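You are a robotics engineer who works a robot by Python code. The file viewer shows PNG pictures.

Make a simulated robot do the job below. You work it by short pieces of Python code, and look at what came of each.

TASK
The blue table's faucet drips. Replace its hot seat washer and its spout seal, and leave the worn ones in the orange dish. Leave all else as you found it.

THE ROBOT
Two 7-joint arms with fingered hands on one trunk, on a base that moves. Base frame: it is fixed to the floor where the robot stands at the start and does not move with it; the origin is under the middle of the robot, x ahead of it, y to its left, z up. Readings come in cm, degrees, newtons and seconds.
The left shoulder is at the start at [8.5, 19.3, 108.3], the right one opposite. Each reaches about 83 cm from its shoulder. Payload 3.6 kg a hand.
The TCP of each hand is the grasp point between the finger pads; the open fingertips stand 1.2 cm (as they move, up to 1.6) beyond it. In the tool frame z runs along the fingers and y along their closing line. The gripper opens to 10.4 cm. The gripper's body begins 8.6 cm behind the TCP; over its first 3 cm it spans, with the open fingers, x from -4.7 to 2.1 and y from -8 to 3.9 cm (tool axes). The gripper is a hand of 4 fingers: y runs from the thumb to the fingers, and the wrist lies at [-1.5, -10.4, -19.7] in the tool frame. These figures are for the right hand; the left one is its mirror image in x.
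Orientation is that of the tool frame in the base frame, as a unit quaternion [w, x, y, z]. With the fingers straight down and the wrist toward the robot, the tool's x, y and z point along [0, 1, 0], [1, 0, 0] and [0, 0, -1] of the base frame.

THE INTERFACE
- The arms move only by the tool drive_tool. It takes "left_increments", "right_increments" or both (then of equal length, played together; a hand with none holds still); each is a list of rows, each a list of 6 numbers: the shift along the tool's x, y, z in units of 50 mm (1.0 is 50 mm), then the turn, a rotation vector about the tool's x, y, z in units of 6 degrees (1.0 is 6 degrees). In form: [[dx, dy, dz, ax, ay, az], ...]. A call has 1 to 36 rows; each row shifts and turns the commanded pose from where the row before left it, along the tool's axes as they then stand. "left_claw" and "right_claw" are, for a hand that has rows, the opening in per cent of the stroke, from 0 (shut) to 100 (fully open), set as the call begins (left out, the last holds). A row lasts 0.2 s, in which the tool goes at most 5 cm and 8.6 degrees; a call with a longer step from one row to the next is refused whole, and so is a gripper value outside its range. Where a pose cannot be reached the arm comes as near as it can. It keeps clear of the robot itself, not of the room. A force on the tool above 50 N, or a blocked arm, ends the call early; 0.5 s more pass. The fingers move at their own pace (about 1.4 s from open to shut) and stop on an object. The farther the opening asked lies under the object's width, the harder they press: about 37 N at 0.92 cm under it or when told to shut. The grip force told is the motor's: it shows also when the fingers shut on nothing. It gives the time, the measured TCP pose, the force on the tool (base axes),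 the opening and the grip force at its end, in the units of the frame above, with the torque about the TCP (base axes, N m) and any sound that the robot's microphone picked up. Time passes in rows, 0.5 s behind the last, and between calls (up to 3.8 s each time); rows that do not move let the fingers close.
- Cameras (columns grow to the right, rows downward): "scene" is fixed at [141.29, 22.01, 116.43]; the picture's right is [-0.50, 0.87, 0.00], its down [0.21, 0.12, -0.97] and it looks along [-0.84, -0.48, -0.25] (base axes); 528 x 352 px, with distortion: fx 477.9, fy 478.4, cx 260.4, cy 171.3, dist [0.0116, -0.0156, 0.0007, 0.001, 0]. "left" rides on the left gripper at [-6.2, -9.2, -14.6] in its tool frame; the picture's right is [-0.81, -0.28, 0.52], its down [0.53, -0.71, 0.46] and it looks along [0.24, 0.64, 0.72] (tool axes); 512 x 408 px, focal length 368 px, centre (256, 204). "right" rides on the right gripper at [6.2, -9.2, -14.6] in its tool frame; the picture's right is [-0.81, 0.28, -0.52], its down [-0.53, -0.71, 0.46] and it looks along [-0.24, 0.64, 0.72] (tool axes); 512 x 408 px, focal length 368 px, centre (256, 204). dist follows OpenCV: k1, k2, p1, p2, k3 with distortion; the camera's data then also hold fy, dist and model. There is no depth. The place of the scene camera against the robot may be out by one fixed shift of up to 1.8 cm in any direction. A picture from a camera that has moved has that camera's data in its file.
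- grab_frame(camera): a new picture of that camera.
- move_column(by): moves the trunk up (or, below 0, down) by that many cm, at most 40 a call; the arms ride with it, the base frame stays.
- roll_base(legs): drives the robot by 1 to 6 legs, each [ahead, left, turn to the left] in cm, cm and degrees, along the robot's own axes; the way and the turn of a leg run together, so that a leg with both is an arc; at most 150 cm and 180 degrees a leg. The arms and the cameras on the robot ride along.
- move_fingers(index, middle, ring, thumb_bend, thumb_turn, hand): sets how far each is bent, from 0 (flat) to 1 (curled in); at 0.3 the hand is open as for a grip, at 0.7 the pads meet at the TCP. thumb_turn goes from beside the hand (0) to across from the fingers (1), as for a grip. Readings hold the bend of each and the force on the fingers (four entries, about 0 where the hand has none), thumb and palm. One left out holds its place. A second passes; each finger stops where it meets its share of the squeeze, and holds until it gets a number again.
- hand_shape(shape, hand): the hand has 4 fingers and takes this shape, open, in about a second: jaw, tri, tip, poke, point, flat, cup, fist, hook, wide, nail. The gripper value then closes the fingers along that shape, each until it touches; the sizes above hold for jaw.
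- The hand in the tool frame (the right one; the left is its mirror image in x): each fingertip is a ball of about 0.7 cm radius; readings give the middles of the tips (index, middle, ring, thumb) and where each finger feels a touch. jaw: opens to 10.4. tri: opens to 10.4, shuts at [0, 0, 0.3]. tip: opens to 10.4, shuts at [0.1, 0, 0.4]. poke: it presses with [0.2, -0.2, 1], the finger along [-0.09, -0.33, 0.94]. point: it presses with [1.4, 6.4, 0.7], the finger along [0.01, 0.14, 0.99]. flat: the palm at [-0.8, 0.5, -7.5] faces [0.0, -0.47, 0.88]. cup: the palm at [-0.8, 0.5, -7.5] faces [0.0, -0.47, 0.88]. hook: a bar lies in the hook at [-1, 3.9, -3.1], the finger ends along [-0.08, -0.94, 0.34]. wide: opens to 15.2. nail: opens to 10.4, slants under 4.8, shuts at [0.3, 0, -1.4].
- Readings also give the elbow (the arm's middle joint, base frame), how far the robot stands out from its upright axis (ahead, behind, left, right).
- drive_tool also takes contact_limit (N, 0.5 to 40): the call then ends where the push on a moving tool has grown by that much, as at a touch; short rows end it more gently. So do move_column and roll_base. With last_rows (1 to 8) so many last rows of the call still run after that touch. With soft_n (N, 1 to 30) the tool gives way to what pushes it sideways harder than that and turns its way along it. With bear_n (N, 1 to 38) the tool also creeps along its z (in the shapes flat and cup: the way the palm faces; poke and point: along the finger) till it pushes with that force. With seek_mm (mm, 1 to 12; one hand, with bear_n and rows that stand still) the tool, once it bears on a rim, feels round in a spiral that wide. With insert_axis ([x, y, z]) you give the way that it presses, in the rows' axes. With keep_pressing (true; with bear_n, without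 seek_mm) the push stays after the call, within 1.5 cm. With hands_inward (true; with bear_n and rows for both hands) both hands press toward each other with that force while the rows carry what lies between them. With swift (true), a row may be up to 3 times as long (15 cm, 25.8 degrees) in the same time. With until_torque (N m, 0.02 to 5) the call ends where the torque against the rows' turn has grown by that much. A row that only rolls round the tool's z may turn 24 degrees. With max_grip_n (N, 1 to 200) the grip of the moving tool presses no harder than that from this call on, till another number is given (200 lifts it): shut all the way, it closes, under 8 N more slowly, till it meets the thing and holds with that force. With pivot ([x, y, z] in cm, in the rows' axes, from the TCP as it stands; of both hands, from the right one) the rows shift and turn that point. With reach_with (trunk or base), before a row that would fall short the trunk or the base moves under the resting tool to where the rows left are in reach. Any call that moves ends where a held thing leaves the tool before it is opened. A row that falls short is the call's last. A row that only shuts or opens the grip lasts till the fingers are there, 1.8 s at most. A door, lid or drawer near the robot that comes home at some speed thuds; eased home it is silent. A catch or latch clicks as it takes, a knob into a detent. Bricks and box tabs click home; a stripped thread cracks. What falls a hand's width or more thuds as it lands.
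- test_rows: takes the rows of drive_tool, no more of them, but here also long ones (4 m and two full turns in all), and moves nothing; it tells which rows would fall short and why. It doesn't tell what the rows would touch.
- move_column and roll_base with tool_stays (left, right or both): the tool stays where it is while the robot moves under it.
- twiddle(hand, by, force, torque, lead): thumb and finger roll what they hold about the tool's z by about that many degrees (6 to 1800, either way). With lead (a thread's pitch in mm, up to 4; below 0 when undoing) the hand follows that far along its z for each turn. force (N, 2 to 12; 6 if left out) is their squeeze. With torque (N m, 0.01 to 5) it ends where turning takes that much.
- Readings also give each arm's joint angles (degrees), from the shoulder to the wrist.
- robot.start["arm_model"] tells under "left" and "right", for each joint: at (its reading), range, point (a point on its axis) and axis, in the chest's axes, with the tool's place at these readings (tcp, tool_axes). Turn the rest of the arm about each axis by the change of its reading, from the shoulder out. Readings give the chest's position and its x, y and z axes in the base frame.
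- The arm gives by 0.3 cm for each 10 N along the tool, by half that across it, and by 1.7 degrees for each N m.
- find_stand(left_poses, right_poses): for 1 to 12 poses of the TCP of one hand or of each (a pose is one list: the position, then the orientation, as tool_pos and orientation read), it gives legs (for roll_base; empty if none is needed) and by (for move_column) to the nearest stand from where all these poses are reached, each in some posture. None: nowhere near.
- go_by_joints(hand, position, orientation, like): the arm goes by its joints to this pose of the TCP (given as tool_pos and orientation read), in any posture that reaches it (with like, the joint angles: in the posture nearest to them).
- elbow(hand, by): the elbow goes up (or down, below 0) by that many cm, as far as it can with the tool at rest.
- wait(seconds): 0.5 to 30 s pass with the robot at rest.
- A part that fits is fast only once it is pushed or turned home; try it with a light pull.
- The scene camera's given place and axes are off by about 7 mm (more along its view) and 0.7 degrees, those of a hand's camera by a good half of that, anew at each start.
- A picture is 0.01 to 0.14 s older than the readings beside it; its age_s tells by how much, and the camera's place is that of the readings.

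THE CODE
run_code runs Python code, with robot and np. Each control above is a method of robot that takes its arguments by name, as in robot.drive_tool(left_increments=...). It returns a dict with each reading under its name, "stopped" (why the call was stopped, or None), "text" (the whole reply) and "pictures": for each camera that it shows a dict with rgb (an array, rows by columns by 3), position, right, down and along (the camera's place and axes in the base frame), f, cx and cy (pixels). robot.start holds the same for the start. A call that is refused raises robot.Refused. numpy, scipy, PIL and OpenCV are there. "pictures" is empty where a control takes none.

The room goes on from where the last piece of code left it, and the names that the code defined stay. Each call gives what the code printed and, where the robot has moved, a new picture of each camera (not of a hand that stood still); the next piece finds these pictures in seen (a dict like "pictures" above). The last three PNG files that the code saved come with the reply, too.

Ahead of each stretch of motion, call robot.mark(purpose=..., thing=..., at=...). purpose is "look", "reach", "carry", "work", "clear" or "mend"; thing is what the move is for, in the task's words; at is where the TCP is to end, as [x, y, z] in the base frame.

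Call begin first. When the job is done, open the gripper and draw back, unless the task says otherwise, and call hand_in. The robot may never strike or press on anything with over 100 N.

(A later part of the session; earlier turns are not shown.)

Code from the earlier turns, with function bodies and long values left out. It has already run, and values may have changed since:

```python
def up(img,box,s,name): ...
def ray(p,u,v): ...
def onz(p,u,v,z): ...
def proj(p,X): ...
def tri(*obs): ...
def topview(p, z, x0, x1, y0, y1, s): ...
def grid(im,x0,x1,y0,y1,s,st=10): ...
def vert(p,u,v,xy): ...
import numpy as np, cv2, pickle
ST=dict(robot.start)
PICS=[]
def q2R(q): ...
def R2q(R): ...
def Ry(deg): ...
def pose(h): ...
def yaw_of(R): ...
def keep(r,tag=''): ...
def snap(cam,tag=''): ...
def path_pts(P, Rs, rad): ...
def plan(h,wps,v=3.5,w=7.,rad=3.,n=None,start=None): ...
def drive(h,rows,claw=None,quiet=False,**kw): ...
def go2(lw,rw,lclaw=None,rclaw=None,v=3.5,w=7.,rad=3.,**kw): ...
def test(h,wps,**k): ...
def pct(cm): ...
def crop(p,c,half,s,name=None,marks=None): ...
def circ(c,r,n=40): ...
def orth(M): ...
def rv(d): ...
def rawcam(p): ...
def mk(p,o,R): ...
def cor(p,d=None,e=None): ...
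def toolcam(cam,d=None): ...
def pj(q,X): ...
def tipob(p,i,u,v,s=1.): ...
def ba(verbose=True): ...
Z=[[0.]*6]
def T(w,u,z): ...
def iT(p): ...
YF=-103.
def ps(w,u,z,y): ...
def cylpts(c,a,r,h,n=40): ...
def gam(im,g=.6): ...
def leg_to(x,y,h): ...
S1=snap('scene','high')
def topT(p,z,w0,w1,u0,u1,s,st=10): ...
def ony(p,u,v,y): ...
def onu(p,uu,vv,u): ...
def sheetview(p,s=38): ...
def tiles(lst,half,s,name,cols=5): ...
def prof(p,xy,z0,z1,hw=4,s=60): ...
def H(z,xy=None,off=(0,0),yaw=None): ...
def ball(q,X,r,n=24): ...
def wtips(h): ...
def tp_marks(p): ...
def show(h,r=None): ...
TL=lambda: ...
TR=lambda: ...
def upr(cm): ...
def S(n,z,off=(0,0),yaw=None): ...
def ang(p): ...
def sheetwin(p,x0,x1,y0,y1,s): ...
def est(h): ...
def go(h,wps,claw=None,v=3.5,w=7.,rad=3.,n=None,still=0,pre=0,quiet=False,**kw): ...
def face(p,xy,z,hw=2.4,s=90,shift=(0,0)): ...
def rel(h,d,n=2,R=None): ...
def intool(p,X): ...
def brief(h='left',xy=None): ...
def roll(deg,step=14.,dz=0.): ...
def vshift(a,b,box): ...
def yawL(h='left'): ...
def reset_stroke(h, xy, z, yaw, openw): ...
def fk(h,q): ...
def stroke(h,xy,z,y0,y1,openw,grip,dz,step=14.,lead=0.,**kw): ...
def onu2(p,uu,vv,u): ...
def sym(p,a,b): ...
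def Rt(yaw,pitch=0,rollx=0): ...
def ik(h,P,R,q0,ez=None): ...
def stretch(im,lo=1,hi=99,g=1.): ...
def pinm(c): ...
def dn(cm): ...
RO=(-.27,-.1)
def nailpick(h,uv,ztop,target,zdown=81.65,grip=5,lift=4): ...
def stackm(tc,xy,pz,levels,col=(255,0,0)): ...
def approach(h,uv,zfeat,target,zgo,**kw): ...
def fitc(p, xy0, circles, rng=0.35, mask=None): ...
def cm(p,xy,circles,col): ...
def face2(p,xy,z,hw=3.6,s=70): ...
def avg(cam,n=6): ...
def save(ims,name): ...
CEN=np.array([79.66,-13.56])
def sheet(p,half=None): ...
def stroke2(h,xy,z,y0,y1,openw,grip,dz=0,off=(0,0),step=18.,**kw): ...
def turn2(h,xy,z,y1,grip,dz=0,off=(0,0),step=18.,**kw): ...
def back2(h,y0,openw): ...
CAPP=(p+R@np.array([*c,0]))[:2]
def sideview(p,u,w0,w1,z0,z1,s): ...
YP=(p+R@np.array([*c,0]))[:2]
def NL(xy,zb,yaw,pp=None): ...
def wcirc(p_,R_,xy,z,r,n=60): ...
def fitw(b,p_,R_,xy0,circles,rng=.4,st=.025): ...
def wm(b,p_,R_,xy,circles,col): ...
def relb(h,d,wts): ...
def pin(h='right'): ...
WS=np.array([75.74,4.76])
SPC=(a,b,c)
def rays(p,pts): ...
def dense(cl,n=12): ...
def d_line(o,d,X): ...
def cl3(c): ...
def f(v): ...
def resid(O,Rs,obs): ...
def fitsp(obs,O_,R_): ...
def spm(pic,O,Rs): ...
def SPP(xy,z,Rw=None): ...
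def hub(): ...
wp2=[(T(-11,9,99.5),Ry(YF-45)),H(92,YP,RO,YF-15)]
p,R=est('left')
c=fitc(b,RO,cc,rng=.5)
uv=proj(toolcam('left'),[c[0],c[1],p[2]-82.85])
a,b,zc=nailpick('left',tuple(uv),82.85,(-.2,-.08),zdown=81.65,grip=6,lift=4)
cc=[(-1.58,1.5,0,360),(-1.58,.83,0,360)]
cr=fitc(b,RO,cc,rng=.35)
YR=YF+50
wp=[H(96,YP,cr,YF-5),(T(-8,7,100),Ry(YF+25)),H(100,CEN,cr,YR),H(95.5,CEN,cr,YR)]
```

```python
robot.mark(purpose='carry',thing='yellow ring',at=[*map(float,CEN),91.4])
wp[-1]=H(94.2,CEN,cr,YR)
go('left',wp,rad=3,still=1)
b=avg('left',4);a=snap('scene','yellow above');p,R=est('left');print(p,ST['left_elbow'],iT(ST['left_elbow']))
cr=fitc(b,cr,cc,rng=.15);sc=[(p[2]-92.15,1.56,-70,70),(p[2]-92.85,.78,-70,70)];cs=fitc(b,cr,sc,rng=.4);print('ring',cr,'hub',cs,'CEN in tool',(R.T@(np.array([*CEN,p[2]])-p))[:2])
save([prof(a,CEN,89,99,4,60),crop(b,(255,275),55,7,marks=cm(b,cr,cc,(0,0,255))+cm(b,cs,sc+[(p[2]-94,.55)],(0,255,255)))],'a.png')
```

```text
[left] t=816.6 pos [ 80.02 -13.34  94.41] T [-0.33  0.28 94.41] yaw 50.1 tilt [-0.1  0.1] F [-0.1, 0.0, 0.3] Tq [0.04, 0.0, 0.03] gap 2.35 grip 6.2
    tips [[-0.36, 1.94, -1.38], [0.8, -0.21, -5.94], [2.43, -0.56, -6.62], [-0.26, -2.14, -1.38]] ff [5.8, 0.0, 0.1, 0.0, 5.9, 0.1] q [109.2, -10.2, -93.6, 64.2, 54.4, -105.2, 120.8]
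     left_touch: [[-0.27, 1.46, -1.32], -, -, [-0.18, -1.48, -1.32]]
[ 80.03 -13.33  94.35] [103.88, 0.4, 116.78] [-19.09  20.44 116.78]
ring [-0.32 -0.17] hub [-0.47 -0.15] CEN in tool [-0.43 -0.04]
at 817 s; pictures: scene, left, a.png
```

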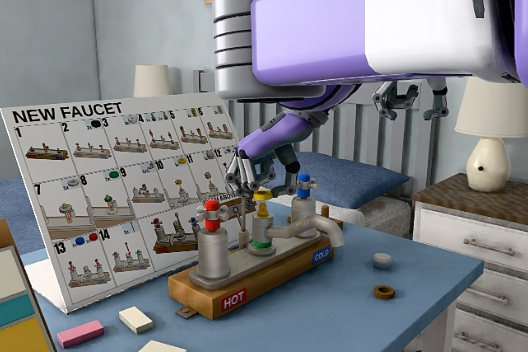

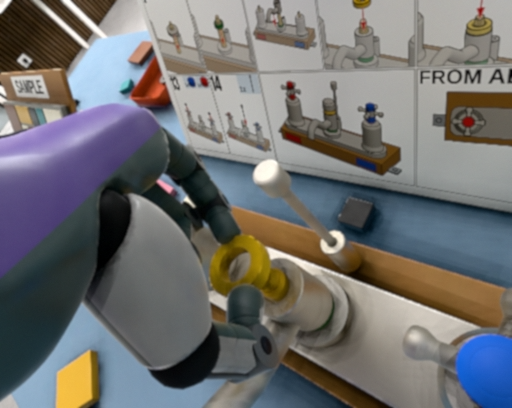

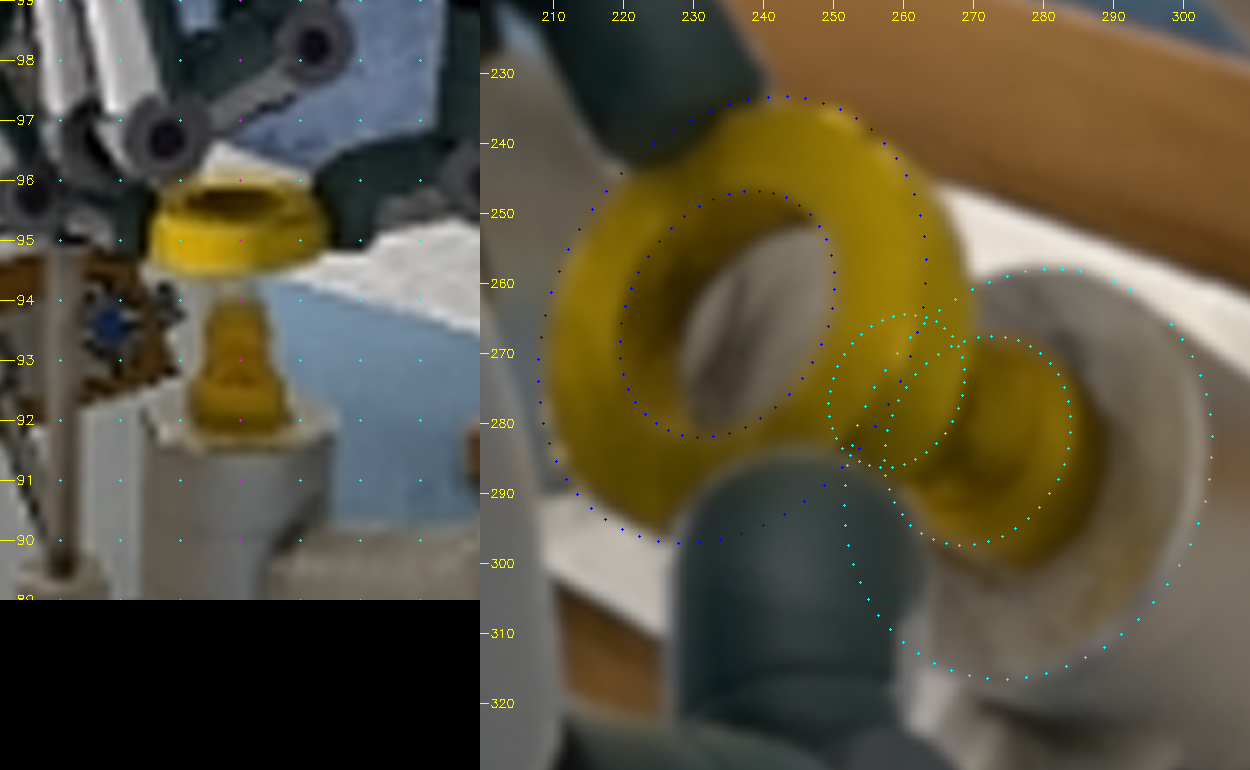

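```python
drive('left',[[-.11/5,.03/5,.3/5,0,0,0],dn(.6),dn(.6),dn(.4),dn(.2)]+[dn(.15)]*8,contact_limit=3,quiet=True);brief('left',CEN)
a=avg('scene',4);b=snap('left','yellow on')
save([prof(a,CEN,89,97,4,60),prof(PICS[[i for i,q in enumerate(PICS) if q.get('tag')=='yellow gripped' and q['cam']=='scene'][0]],CEN,89,97,4,60),crop(b,(245,270),48,5)],'a.png')
```

```text
yaw 50.0 z 91.61 axis@tool [-0.29 -0.13] Ftool [-0.22 -0.54 -0.2 ] Tz -0.01 about axis -0.01 tips [[-0.19, 1.82, -1.44], [-0.29, -2.02, -1.45]] ff [7.0, 0.0, 0.0, 0.0, 7.5] g 5.6 stopped in row 12 (left hand): the force on the tool changed by as much as was asked; the commanded pose now lies on the row's line, as far along as the tool got []
at 820 s; pictures: scene, left, a.png
```

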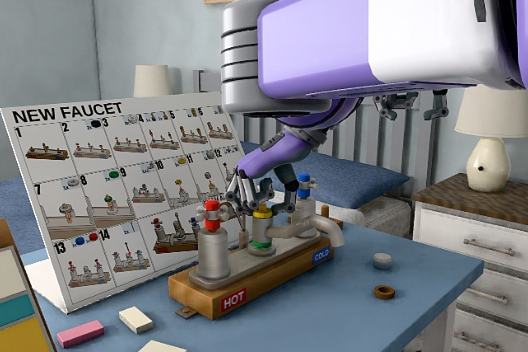

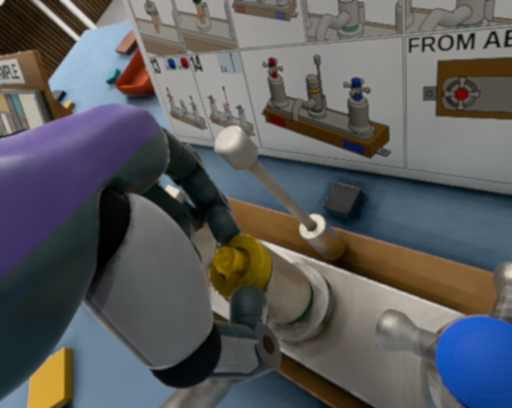

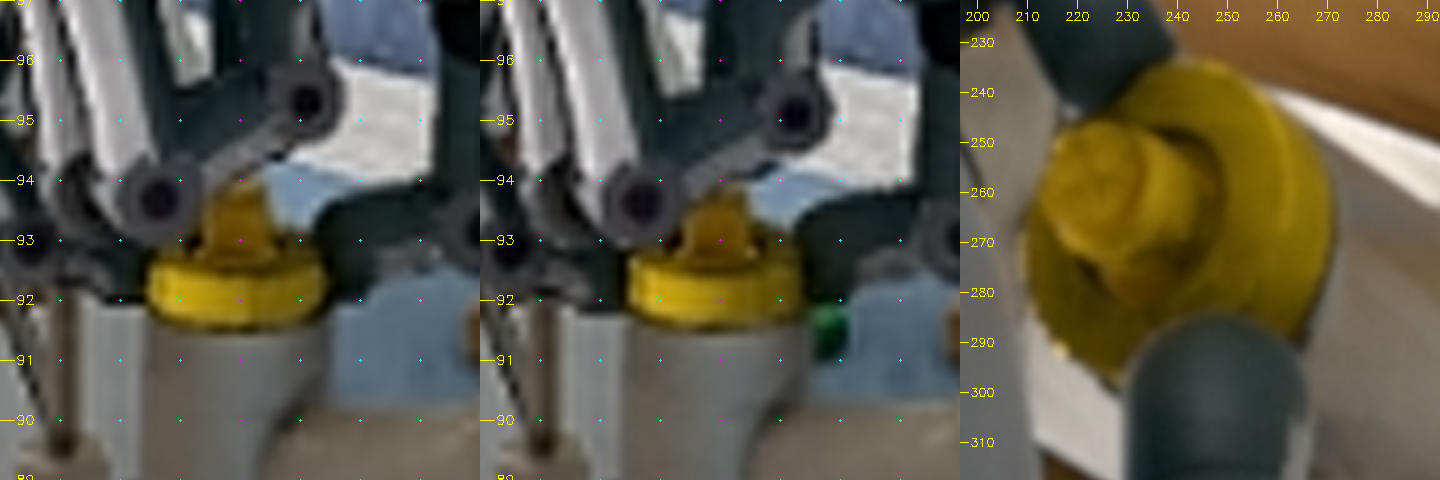

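```python
robot.mark(purpose='clear',thing='yellow ring',at=[*map(float,CEN),98])
drive('left',Z*1+[upr(.15),upr(.6),upr(1.4),upr(2)],claw=pct(4.0),quiet=True)
YW=YF-15
wp=[H(99.5,CEN,RO,YR),(T(-11,-5,99.5),Ry(YF+10)),H(96,WS,RO,YW),H(85.5,WS,RO,YW)]
test('left',wp+[H(81.3,WS,RO,YW)])
a=avg('scene',4);save([prof(a,CEN,85,97,4,55),prof(S1,CEN,85,97,4,55)],'a.png')
```

```text
every row is in reach
left fingertips at the last pose, as now bent (base frame): [[74.6, 2.4, 82.8], [76.8, 4.7, 86.2], [78.5, 4.1, 87.0], [77.2, 7.2, 82.9]]
at 822 s; pictures: scene, left, a.png
```

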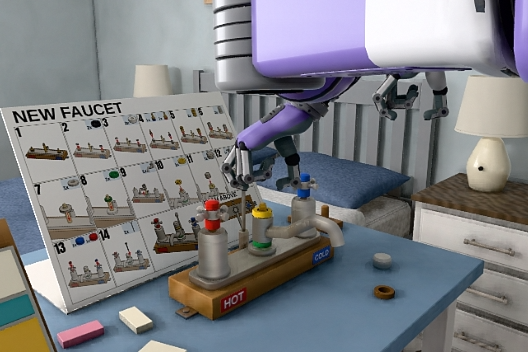

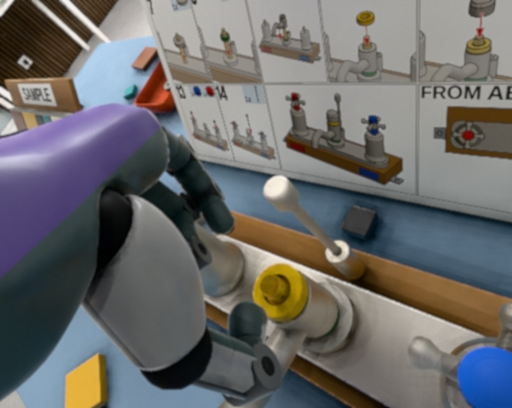

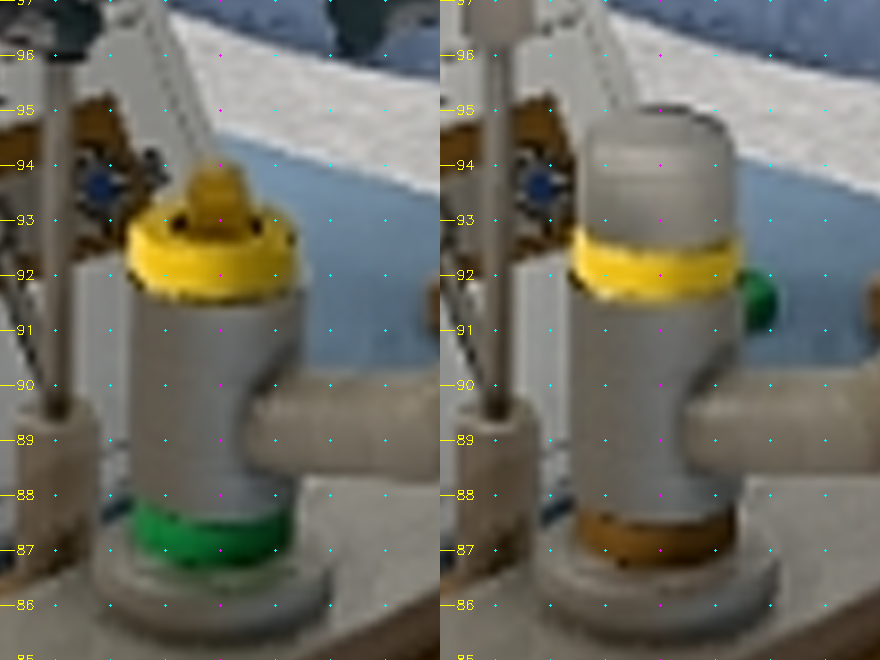

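```python
robot.mark(purpose='reach',thing='worn spout seal',at=[*map(float,WS),81.3])
go('left',wp,rad=2.5,still=1)
b=snap('left','above worn seal');p,R=est('left');cc=[(p[2]-82.85,1.43,0,360),(p[2]-82.85,.83,0,360)];c=fitc(b,RO,cc,rng=.6);print(c,p,iT(ST['left_elbow']))
save([crop(b,(280,290),55,5,marks=cm(b,c,cc,(0,255,255)))],'a.png')
```

```text
[left] t=825.3 pos [76.04  4.57 85.77] T [-16.89  -7.63  85.77] yaw -14.9 tilt [ 0.1 -0. ] F [0.5, 0.0, 0.2] Tq [0.0, 0.0, -0.01] gap 4.15 grip 0.2
    tips [[-0.05, 2.72, -1.42], [0.82, -0.47, -4.79], [2.58, -0.72, -5.6], [-0.05, -2.72, -1.47]] ff [0.0, 0.1, 0.0, 0.0, 0.0, 0.1] q [92.1, -1.4, -98.7, 104.5, 28.8, -90.0, 92.5]
[-0.84 -0.02] [76.04  4.62 85.73] [-20.82  25.02 107.44]
at 825 s; pictures: scene, left, a.png
```

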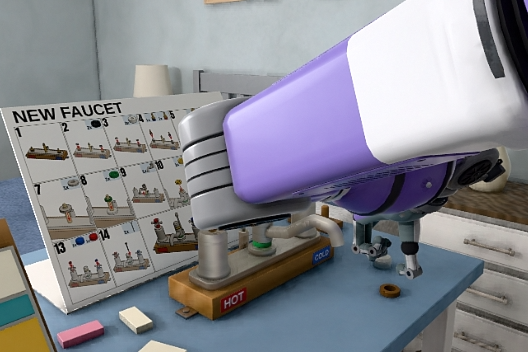

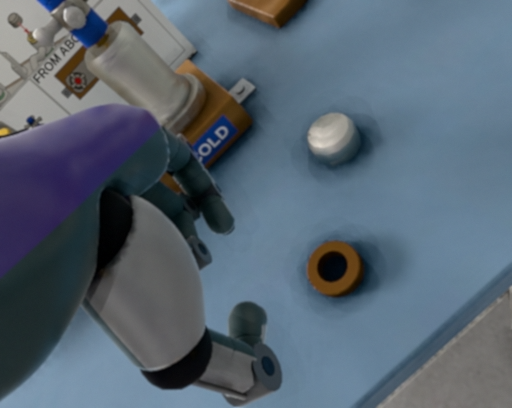

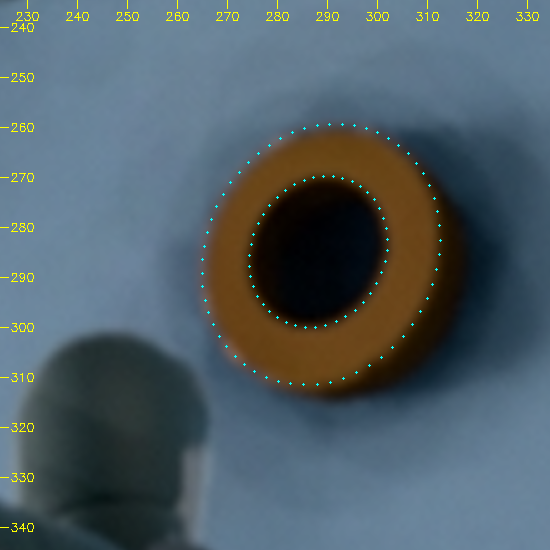

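```python
b0=b
b=snap('left','check');a=snap('scene','check');cR=snap('right','check');p,R=est('left');print(p,pose('left')[0],b.get('age_s'),b0.get('age_s'),b['position'],b0['position'],seen['left']['position'])
print('cap expected',proj(toolcam('left'),R.T@(np.array([*CAPP,83.9])-p)),'seal expected',proj(toolcam('left'),R.T@(np.array([*WS,82.85])-p)))
save([b0['rgb'],seen['left']['rgb'],b['rgb']],'a.png')
A_=[q for q in PICS if q['cam']=='scene']
save([crop(q,(385,275),35,5) for q in (A_[-3],A_[-2],a)]+[crop(seen['scene'],(385,275),35,5)],'b.png');save([cR['rgb'],SPC[2]['rgb']],'c.png')
```

```text
[76.03  4.63 85.74] [76.04  4.57 85.77] 0.019 0.032 [ 74.85  15.7  100.34] [ 74.85  15.67 100.31] [ 74.85  15.69 100.32]
cap expected [327.67 126.65] seal expected [279.8  288.38]
at 826 s; pictures: a.png, b.png, c.png
```

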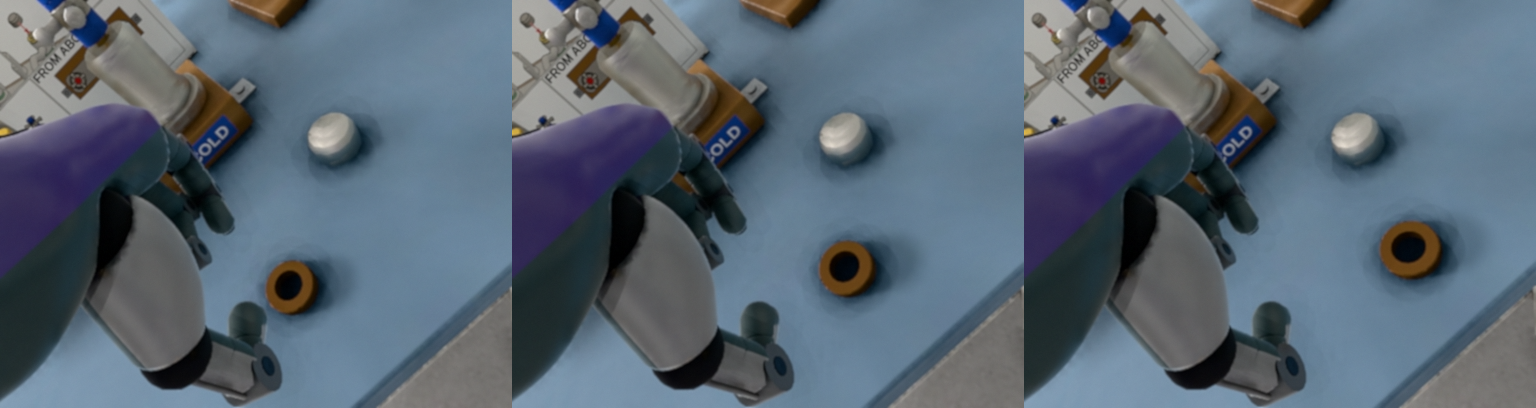

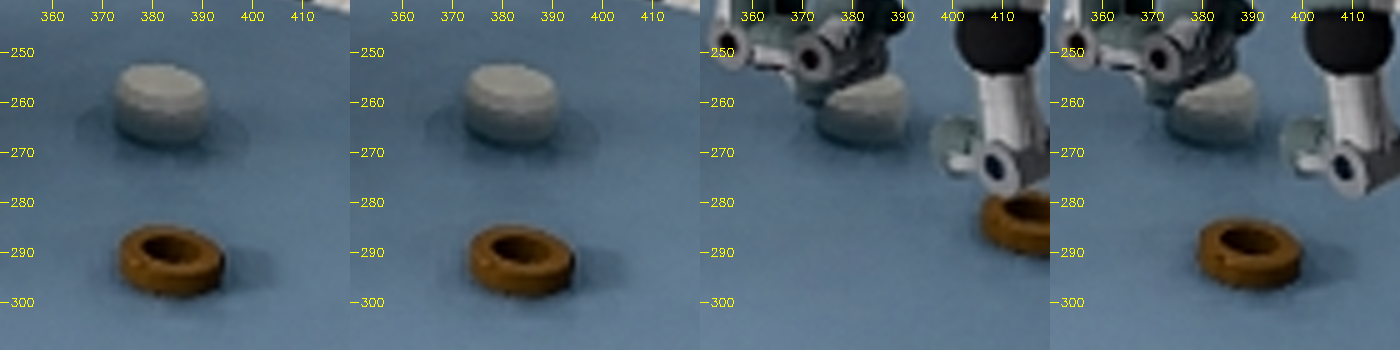

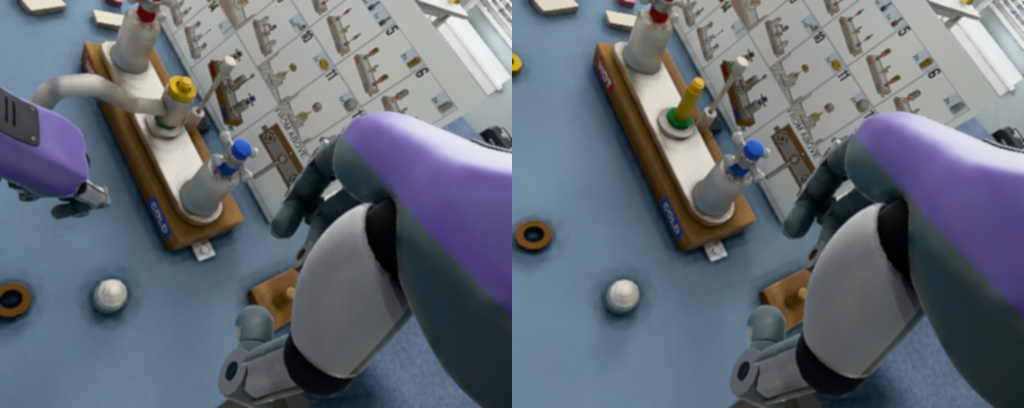

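```python
def brownc(b):
    im=b['rgb'].astype(int);m=((im[...,0]-im[...,2])>45)&(im[...,0]<170);m[:200]=False;m[:,:300]=False
    ys,xs=np.nonzero(m);return xs.mean(),ys.mean(),len(xs)
for k in range(4):
    b=snap('left','check');print(brownc(b))
p,R=est('left');u,v,_=brownc(b);c0=onz(toolcam('left'),u,v,p[2]-82.85)
cc=[(p[2]-82.85,1.43,0,360),(p[2]-82.85,.83,0,360)];c=fitc(b,c0[:2],cc,rng=.4);WS2=(p+R@np.array([*c,0]))[:2];print(c,WS2,iT([*WS2,0]),iT([*CAPP,0]))
save([crop(b,(int(u),int(v)),55,5,marks=cm(b,c,cc,(0,255,255)))],'a.png')
```

```text
(np.float64(386.40587529976017), np.float64(249.62410071942446), 1668)
(np.float64(386.42797369994025), np.float64(249.60789001793185), 1673)
(np.float64(386.5032333921223), np.float64(249.6819517930629), 1701)
(np.float64(386.3776956253851), np.float64(249.6192236598891), 1623)
[-6.16 -0.82] [70.98  8.24] [-19.33 -13.39   0.  ] [-11.87 -16.4    0.  ]
at 826 s; pictures: a.png
```

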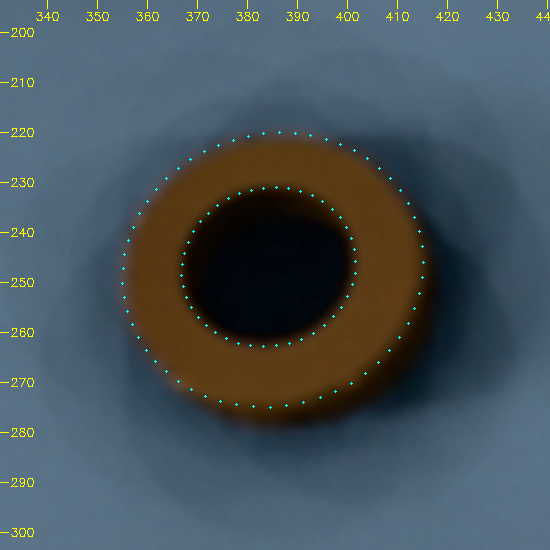

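```python
WS=WS2;YW=YF-12
robot.mark(purpose='reach',thing='worn spout seal',at=[*map(float,WS),81.3])
test('left',[H(85,WS,RO,YW),H(81.3,WS,RO,YW)])
go('left',[H(84.6,WS,RO,YW)],v=1.6,still=1)
b=snap('left','above worn seal');p,R=est('left');cc=[(p[2]-82.85,1.43,0,360),(p[2]-82.85,.83,0,360)];c=fitc(b,RO,cc,rng=.5);print(c,p,iT(ST['left_elbow']))
save([crop(b,(275,285),55,5,marks=cm(b,c,cc,(0,255,255)))],'a.png')
```

```text
every row is in reach
left fingertips at the last pose, as now bent (base frame): [[69.8, 5.7, 82.5], [71.9, 8.1, 85.9], [73.6, 7.7, 86.7], [72.1, 10.7, 82.6]]
[left] t=827.5 pos [71.14  8.02 84.38] T [-19.15 -13.18  84.38] yaw -12.0 tilt [-0.2  0. ] F [-0.9, 0.9, -0.5] Tq [-0.02, -0.01, -0.01] gap 4.15 grip 0.1
    tips [[-0.05, 2.72, -1.42], [0.82, -0.47, -4.79], [2.58, -0.72, -5.6], [-0.05, -2.72, -1.47]] ff [0.0, 0.1, 0.1, 0.2, 0.1, 0.0] q [80.2, -11.9, -93.2, 93.5, 18.9, -95.6, 87.5]
[-0.22 -0.12] [71.16  8.09 84.47] [-24.84  19.14 102.84]
at 828 s; pictures: scene, left, a.png
```

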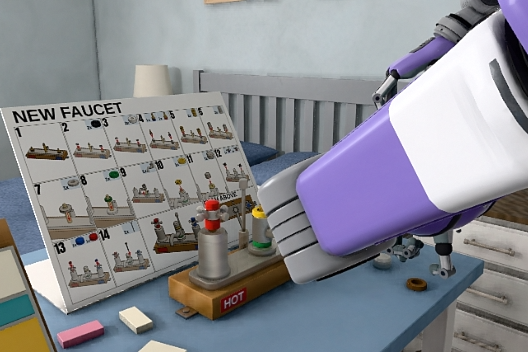

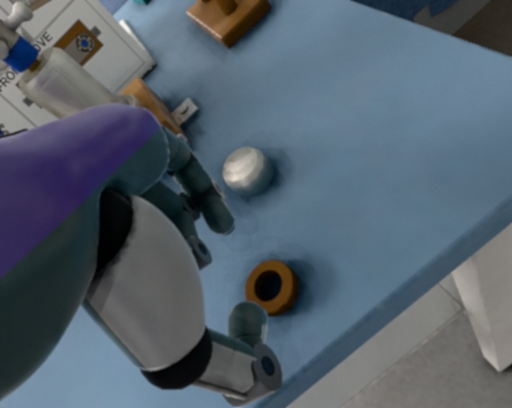

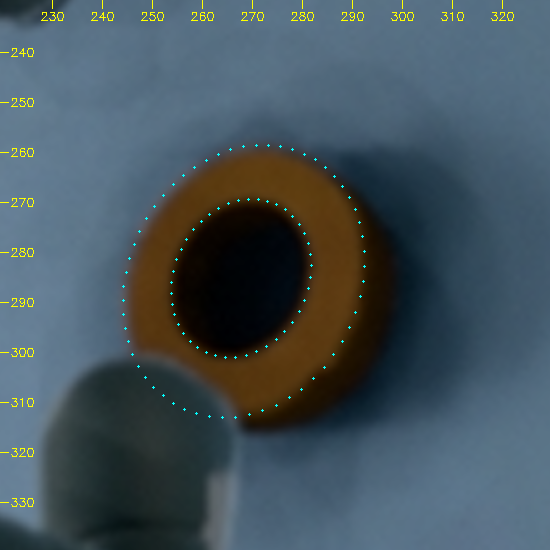

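```python
b=snap('left','above worn seal');p,R=est('left');c=fitc(b,c,cc,rng=.2);print(c,'cap in tool',R.T@(np.array([*CAPP,83.9])-p))
uv=proj(toolcam('left'),[c[0],c[1],p[2]-82.85])
a,b,zc=nailpick('left',tuple(uv),82.85,(-.22,-.08),zdown=81.65,grip=6,lift=4);print('zc',zc)
cc=[(-1.58,1.43,0,360),(-1.58,.83,0,360)];cr=fitc(b,RO,cc,rng=.35);print('in hand',cr)
save([crop(a,(245,270),55,5),crop(b,(245,270),55,5,marks=cm(b,cr,cc,(0,255,255)))],'a.png')
LW=(T(-4,27,104),Ry(YF-5))
wp=[H(99,WS,RO,YW),(T(-15,5,102),Ry(YF-10)),LW]
test('left',wp)
```

```text
[-0.22 -0.12] cap in tool [-1.64  7.85  0.58]
seen at [-0.22 -0.13  1.62]
down z 81.34 [-0.1, -0.9, 3.0]
[left] t=832.1 pos [71.15  8.   84.35] T [-19.13 -13.16  84.35] yaw -12.0 tilt [-0.2  0.2] F [0.0, -0.2, 0.0] Tq [0.0, 0.01, -0.01] gap 2.29 grip 6.3
    tips [[-0.27, 1.75, -1.25], [0.76, -0.27, -5.81], [2.49, -0.53, -6.48], [-0.23, -2.08, -1.52]] ff [6.1, 0.0, 0.1, 0.0, 6.2, 0.1] q [76.5, -11.6, -90.6, 93.5, 15.1, -96.5, 84.1]
     left_touch: [[-0.44, 1.4, -1.3], -, -, [-0.1, -1.55, -1.3]]
zc 81.26516749711121
in hand [-0.32 -0.2 ]
every row is in reach
left fingertips at the last pose, as now bent (base frame): [[105.9, -17.3, 105.4], [107.6, -15.7, 109.9], [109.3, -16.0, 110.6], [107.2, -13.6, 105.6]]
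at 832 s; pictures: scene, left, a.png
```

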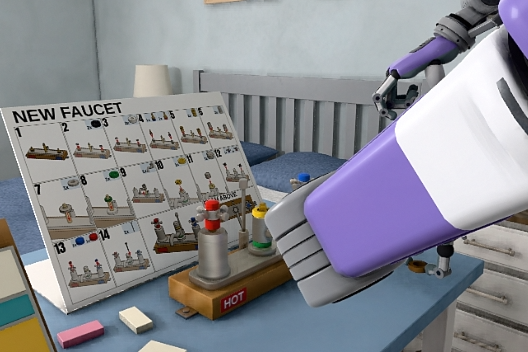

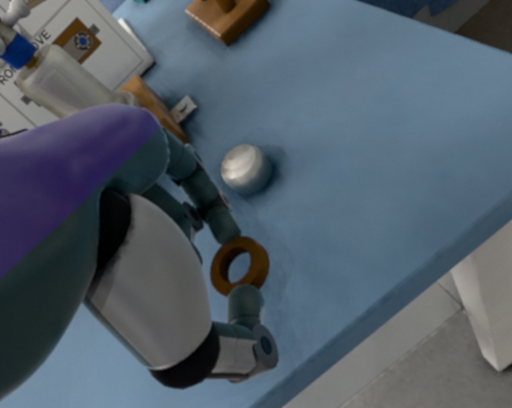

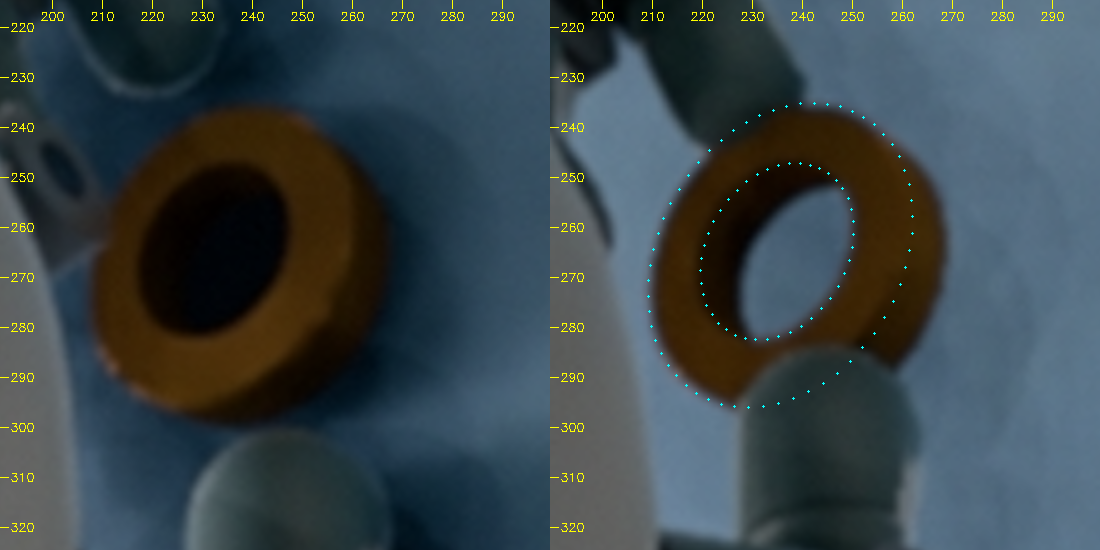

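```python
LW=(T(-8,34,102),Rt(5,5))
robot.mark(purpose='carry',thing='worn spout seal',at=[float(x) for x in LW[0]])
wp=[H(99,WS,RO,YW),(T(-15,6,102),Ry(YF-8)),LW]
go('left',wp,rad=4,v=3.2);print(iT(ST['left_elbow']))
YC=YF+80;TOR=(0,-.15)
robot.mark(purpose='reach',thing='spout cap',at=[*map(float,CAPP),83.5])
keep(robot.hand_shape(shape='tri',hand='right'))
go('right',[H(96,CAPP,TOR,YF+70),H(87.5,CAPP,TOR,YC)],claw=pct(4.2),rad=3,still=1)
b=snap('right','above cap');p,R=est('right');cc=[(p[2]-83.9,1.3,0,360),(p[2]-82.1,1.42,100,240)];c=fitc(b,TOR,cc,rng=.5);print('cap',c,p)
save([crop(b,(215,300),60,5,marks=cm(b,c,cc,(0,255,0)))],'a.png')
```

```text
[left] t=836.7 pos [114.67 -13.54 102.07] T [ -7.93  34.09 102.07] yaw 5.1 tilt [1.  4.7] F [1.2, 0.0, -0.3] Tq [0.0, -0.02, 0.0] gap 2.26 grip 6.2
    tips [[-0.27, 1.75, -1.25], [0.76, -0.27, -5.81], [2.49, -0.53, -6.48], [-0.23, -2.08, -1.52]] ff [5.9, 0.0, 0.0, 0.1, 5.9, 0.1] q [109.5, 68.7, -78.4, 124.0, 64.1, -80.0, 59.9]
     left_touch: [[-0.38, 1.41, -1.39], -, -, [-0.06, -1.49, -1.29]]
[-35.83  56.32 119.24]
[right] t=839.9 pos [66.57  1.72 87.47] T [-11.98 -16.21  87.47] yaw 80.2 tilt [0. 0.] F [0.5, -0.1, 0.4] Tq [-0.01, 0.02, 0.02] gap 4.17 grip 0.2
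    tips [[0.75, 2.8, 0.37], [-0.8, 2.81, 0.4], [-2.45, -0.76, -5.57], [0.06, -2.87, 0.27]] ff [0.0, 0.1, 0.0, 0.0, 0.0, 0.0] q [82.0, 72.3, -74.0, 103.5, 109.5, -55.0, -61.6]
cap [-0.1  -0.07] [66.54  1.73 87.48]
at 840 s; pictures: scene, right, left, a.png
```

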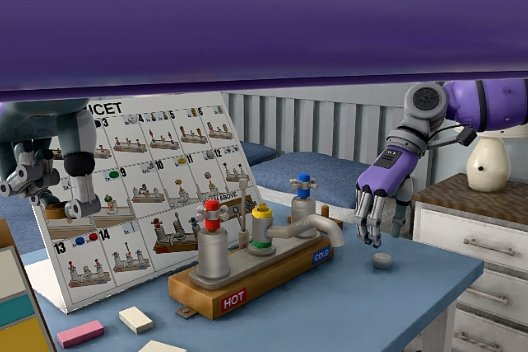

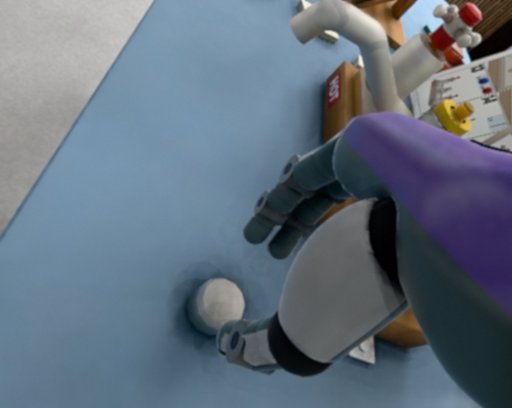

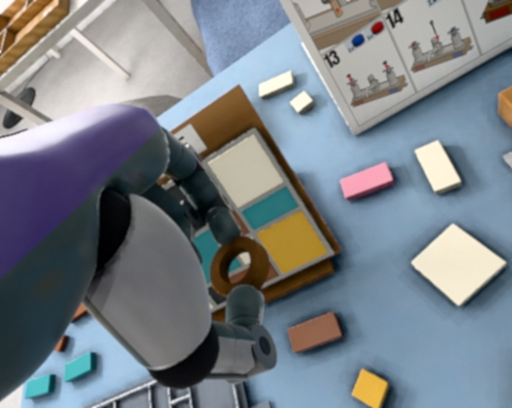

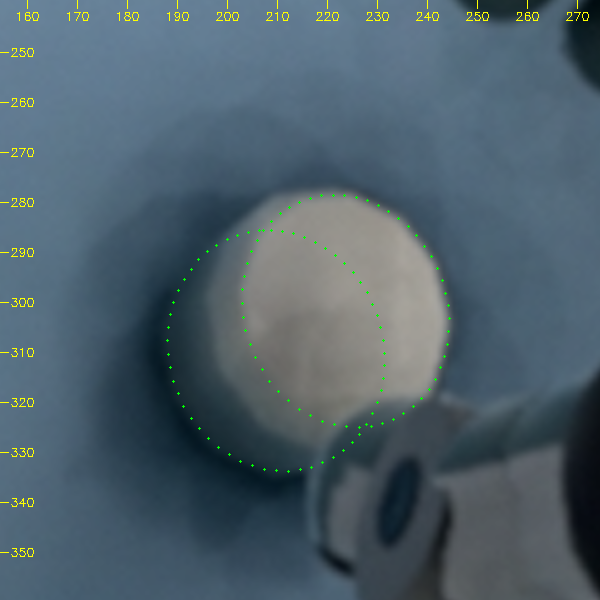

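```python
b=snap('right','above cap');p,R=est('right');c=fitc(b,c,cc,rng=.3);print(c)
dx,dy=c[0]-0,c[1]+.2;dz=p[2]-83.45
drive('right',[[float(dx/5),float(dy/5),float(dz*.25/5),0,0,0],dn(dz*.35),dn(dz*.27),dn(dz*.13)],contact_limit=3,quiet=True);brief('right',CAPP)
drive('right',Z*5,claw=0,max_grip_n=12,quiet=True);brief('right',CAPP);ZC=est('right')[0][2];b0=snap('right','cap gripped')
robot.mark(purpose='carry',thing='spout cap',at=[*map(float,CEN),95.2])
drive('right',[upr(.5),upr(1),upr(1.2)],quiet=True);b=snap('right','cap lifted');brief('right',CAPP)
ch=[(ZC-83.9,1.3,270,450),(ZC-82.1,1.42,120,240)];cr=fitc(b,(0,-.2),ch,rng=.35);print('in hand',cr,ZC)
save([crop(b0,(245,280),50,5),crop(b,(245,280),50,5,marks=cm(b,cr,ch,(0,255,0)))],'a.png')
```

```text
[-0.1  -0.07]
yaw 80.2 z 83.32 axis@tool [ 0.17 -0.12] Ftool [ 0.2 -0.3 -0.4] Tz 0.03 about axis 0.03 tips [[0.75, 2.8, 0.37], [-0.8, 2.81, 0.4], [0.06, -2.87, 0.27]] ff [0.0, 0.0, 0.1, 0.1, 0.0] g 0.2  []
yaw 80.2 z 83.34 axis@tool [ 0.16 -0.11] Ftool [-0.55  0.23 -0.6 ] Tz -0.01 about axis -0.01 tips [[0.9, 1.92, 0.37], [-0.83, 1.75, 0.39], [-0.1, -1.94, 0.33]] ff [4.1, 4.8, 0.1, 0.0, 8.8] g 10.4  []
yaw 80.2 z 86.10 axis@tool [ 0.02 -0.31] Ftool [-0.24  0.21  0.  ] Tz 0.02 about axis 0.02 tips [[0.74, 1.95, 0.37], [-0.83, 1.75, 0.39], [0.06, -1.84, 0.27]] ff [5.8, 6.4, 0.0, 0.1, 10.8] g 11.9  []
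in hand [0.23 0.03] 83.34102537578279
at 845 s; pictures: scene, right, a.png
```

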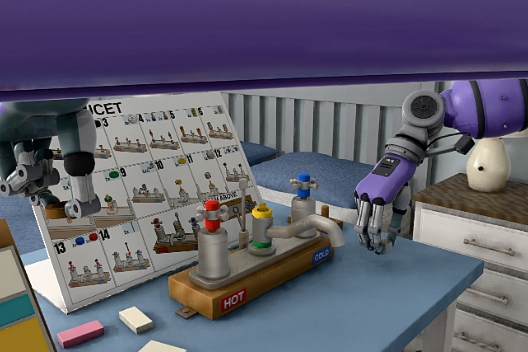

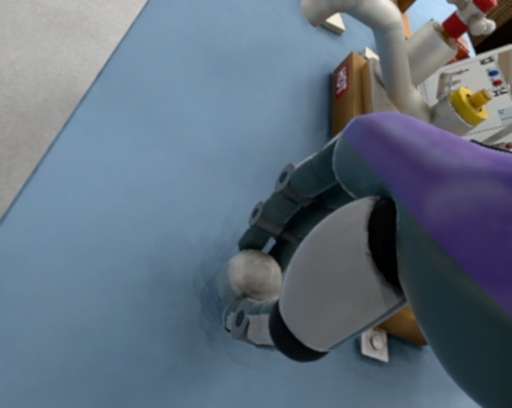

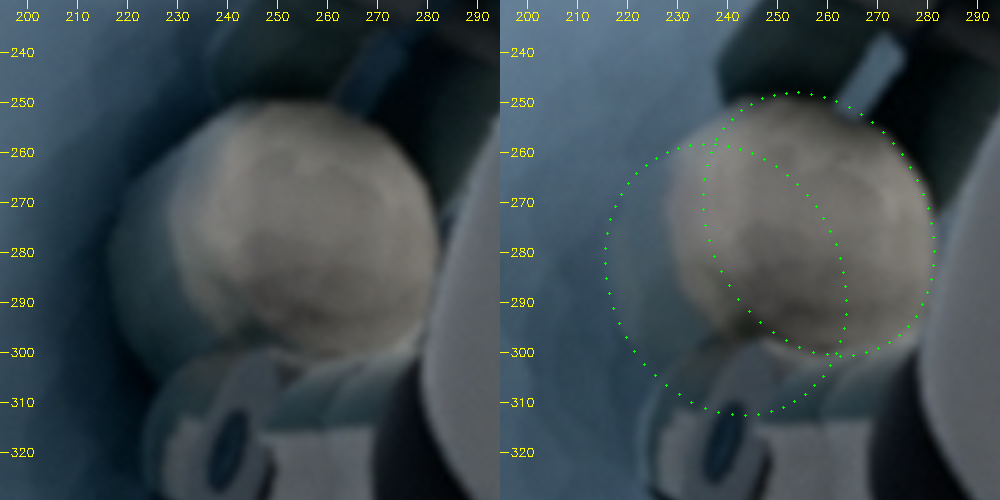

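```python
TC=(.05,-.05);YK=YF+52
go('right',[H(99,CAPP,TC,YF+75),(T(-6,-5,101),Ry(YF+60)),H(101,CEN,TC,YK),H(96.2,CEN,TC,YK)],rad=3,still=1)
a=avg('scene',6);b=avg('right',4);p,R=est('right');print(p,'CEN in tool',(R.T@(np.array([*CEN,p[2]])-p))[:2]);brief('right',CEN)
rc=[(p[2]-92.97,1.5,90,270),(p[2]-92.2,1.52,100,250)];cs=fitc(b,TC,rc,rng=.4)
ch=[(ZC-83.75,1.3,290,430),(ZC-82.1,1.42,120,240)];cr=fitc(b,(0.05,-.1),ch,rng=.35);print('ring',cs,'cap',cr)
save([prof(a,CEN,90,99,3.5,70),crop(b,(235,287),55,6,marks=cm(b,cr,ch,(0,255,0))+cm(b,cs,rc,(0,0,255)))],'a.png')
```

```text
[right] t=848.1 pos [ 79.41 -13.79  96.18] T [ 0.24 -0.21 96.18] yaw 51.8 tilt [ 0.  -0.1] F [0.9, -0.4, -0.9] Tq [0.01, -0.01, 0.04] gap 2.18 grip 12.4
    tips [[0.8, 1.86, 0.45], [-0.83, 1.75, 0.39], [-2.48, -0.39, -6.52], [-0.02, -1.83, 0.3]] ff [5.6, 6.4, 0.0, 0.0, 11.0, 0.0] q [98.4, 45.1, -74.6, 98.3, 78.5, -57.8, 0.5]
     right_touch: [[0.63, 1.48, 0.45], [-0.57, 1.31, 0.37], -, [0.0, -1.41, 0.21]]
[ 79.41 -13.83  96.14] CEN in tool [ 0.36 -0.05]
yaw 51.8 z 96.18 axis@tool [ 0.34 -0.02] Ftool [0.45 0.87 0.9 ] Tz 0.04 about axis 0.04 tips [[0.8, 1.86, 0.45], [-0.83, 1.75, 0.39], [-0.02, -1.83, 0.3]] ff [5.6, 6.4, 0.0, 0.0, 11.0] g 12.4  []
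ring [ 0.4  -0.02] cap [0.13 0.08]
at 848 s; pictures: scene, right, a.png
```

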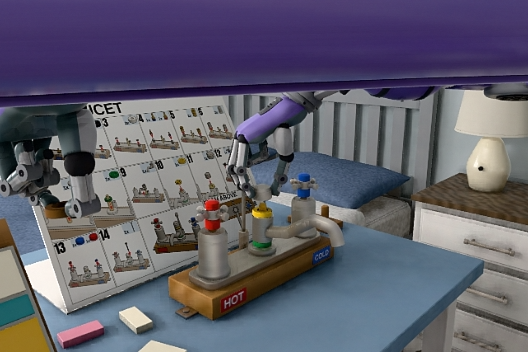

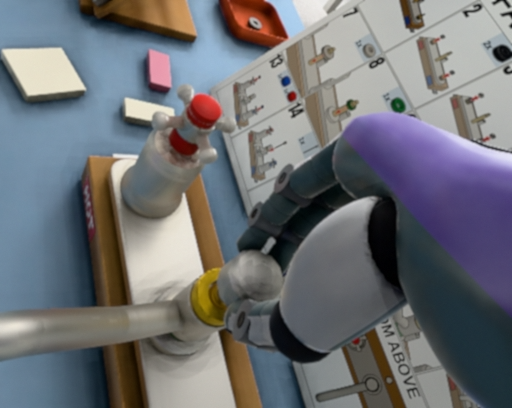

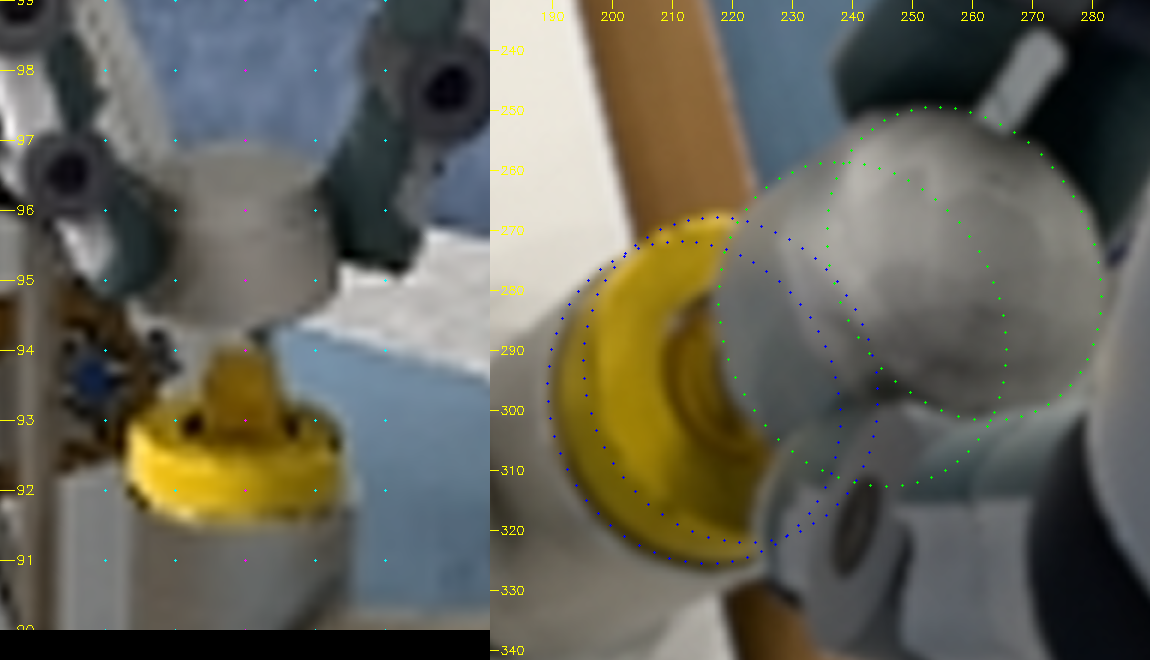

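```python
drive('right',[[.27/5,-.07/5,.15/5,0,0,0],dn(.3)]+[dn(.15)]*8,contact_limit=3,quiet=True);brief('right',CEN)
a=avg('scene',4);b=snap('right','cap on')
save([prof(a,CEN,90,97,3,80),prof(PICS[[i for i,q in enumerate(PICS) if q.get('tag')=='cap stroke'][-1]],CEN,90,97,3,80),crop(b,(240,285),46,6)],'a.png')
```

```text
yaw 51.7 z 95.04 axis@tool [-0.01  0.  ] Ftool [-2.33 -1.1   0.39] Tz 0.00 about axis 0.00 tips [[0.8, 1.86, 0.45], [-0.83, 1.75, 0.39], [-0.02, -1.83, 0.3]] ff [5.7, 6.9, 0.0, 0.0, 11.1] g 12.2 stopped in row 9 (right hand): the force on the tool changed by as much as was asked; the commanded pose now lies on the row's line, as far along as the tool got []
at 850 s; pictures: scene, right, a.png
```

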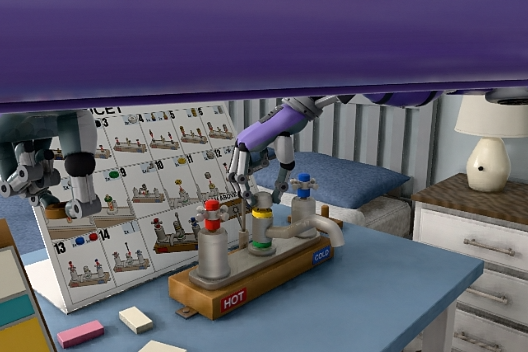

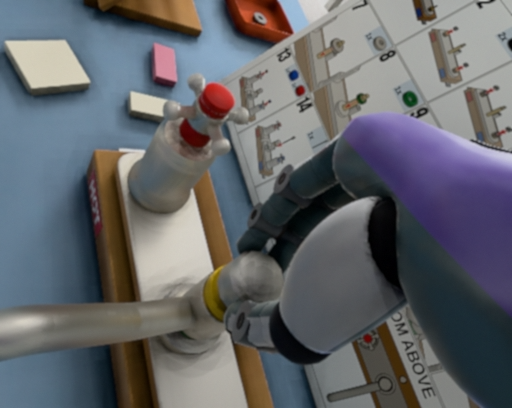

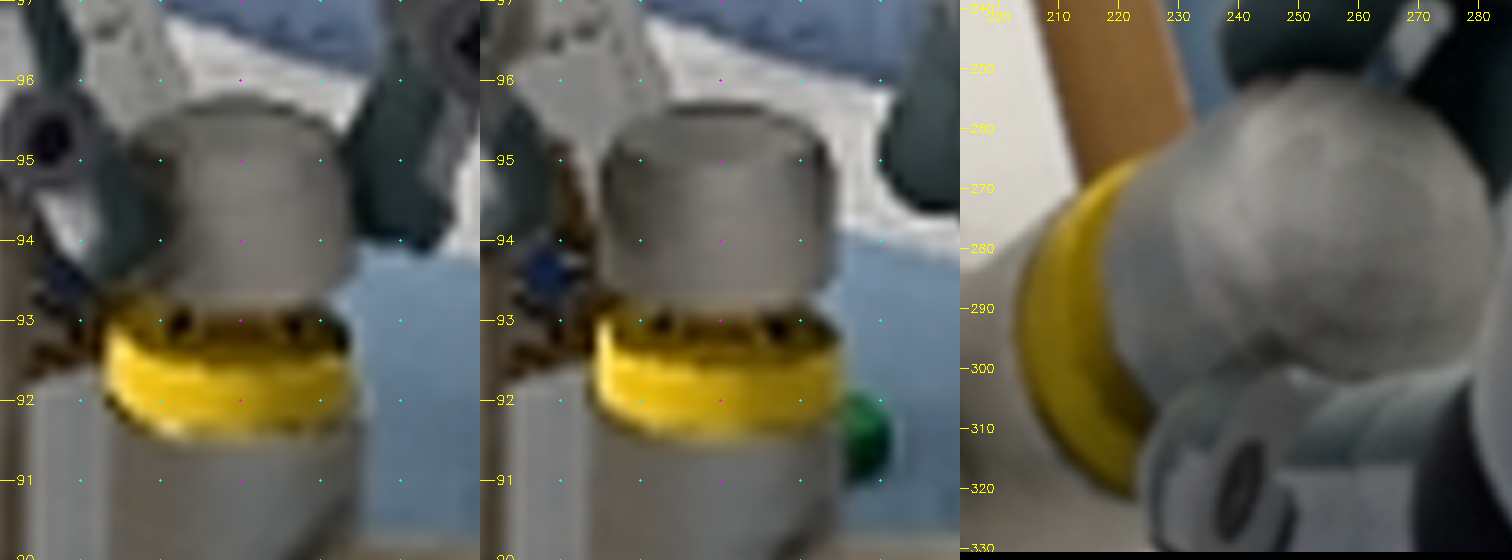

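```python
robot.mark(purpose='work',thing='spout cap (screw on)',at=[*map(float,CEN),94.4])
drive('right',[[-.08/5,-.04/5,0,0,0,0]]+roll(143-yawL('right'),14),bear_n=2.5,quiet=True);brief('right',CEN)
drive('right',Z+roll(48-yawL('right'),11),bear_n=4,until_torque=.18,quiet=True);brief('right',CEN)
a=avg('scene',4)
drive('right',[upr(.15)]*4,contact_limit=8,quiet=True);brief('right',CEN)
a2=avg('scene',4)
save([prof(a,CEN,90,97,3,80),prof(a2,CEN,90,97,3,80)],'a.png')
```

```text
yaw 142.8 z 94.91 axis@tool [-0.23 -0.02] Ftool [5.75 0.76 0.4 ] Tz -0.21 about axis -0.21 tips [[0.77, 1.59, 0.32], [-0.92, 1.73, 0.4], [0.52, -1.77, 0.33]] ff [4.3, 9.1, 0.0, 0.0, 14.2] g 12.1  []
yaw 48.7 z 94.83 axis@tool [-0.41  0.14] Ftool [ 8.02 -0.52 -1.47] Tz -0.04 about axis -0.05 tips [[0.94, 1.48, 0.33], [-0.83, 1.91, 0.38], [-0.11, -1.92, 0.35]] ff [3.7, 8.3, 0.0, 0.1, 11.6] g 12.6  []
yaw 48.7 z 95.00 axis@tool [-0.43  0.17] Ftool [ 6.55 -0.03  4.15] Tz 0.07 about axis 0.06 tips [[0.87, 1.67, 0.32], [-0.83, 1.91, 0.38], [-0.02, -1.88, 0.28]] ff [3.6, 7.8, 0.0, 0.1, 10.5] g 12.5  []
at 856 s; pictures: scene, right, a.png
```

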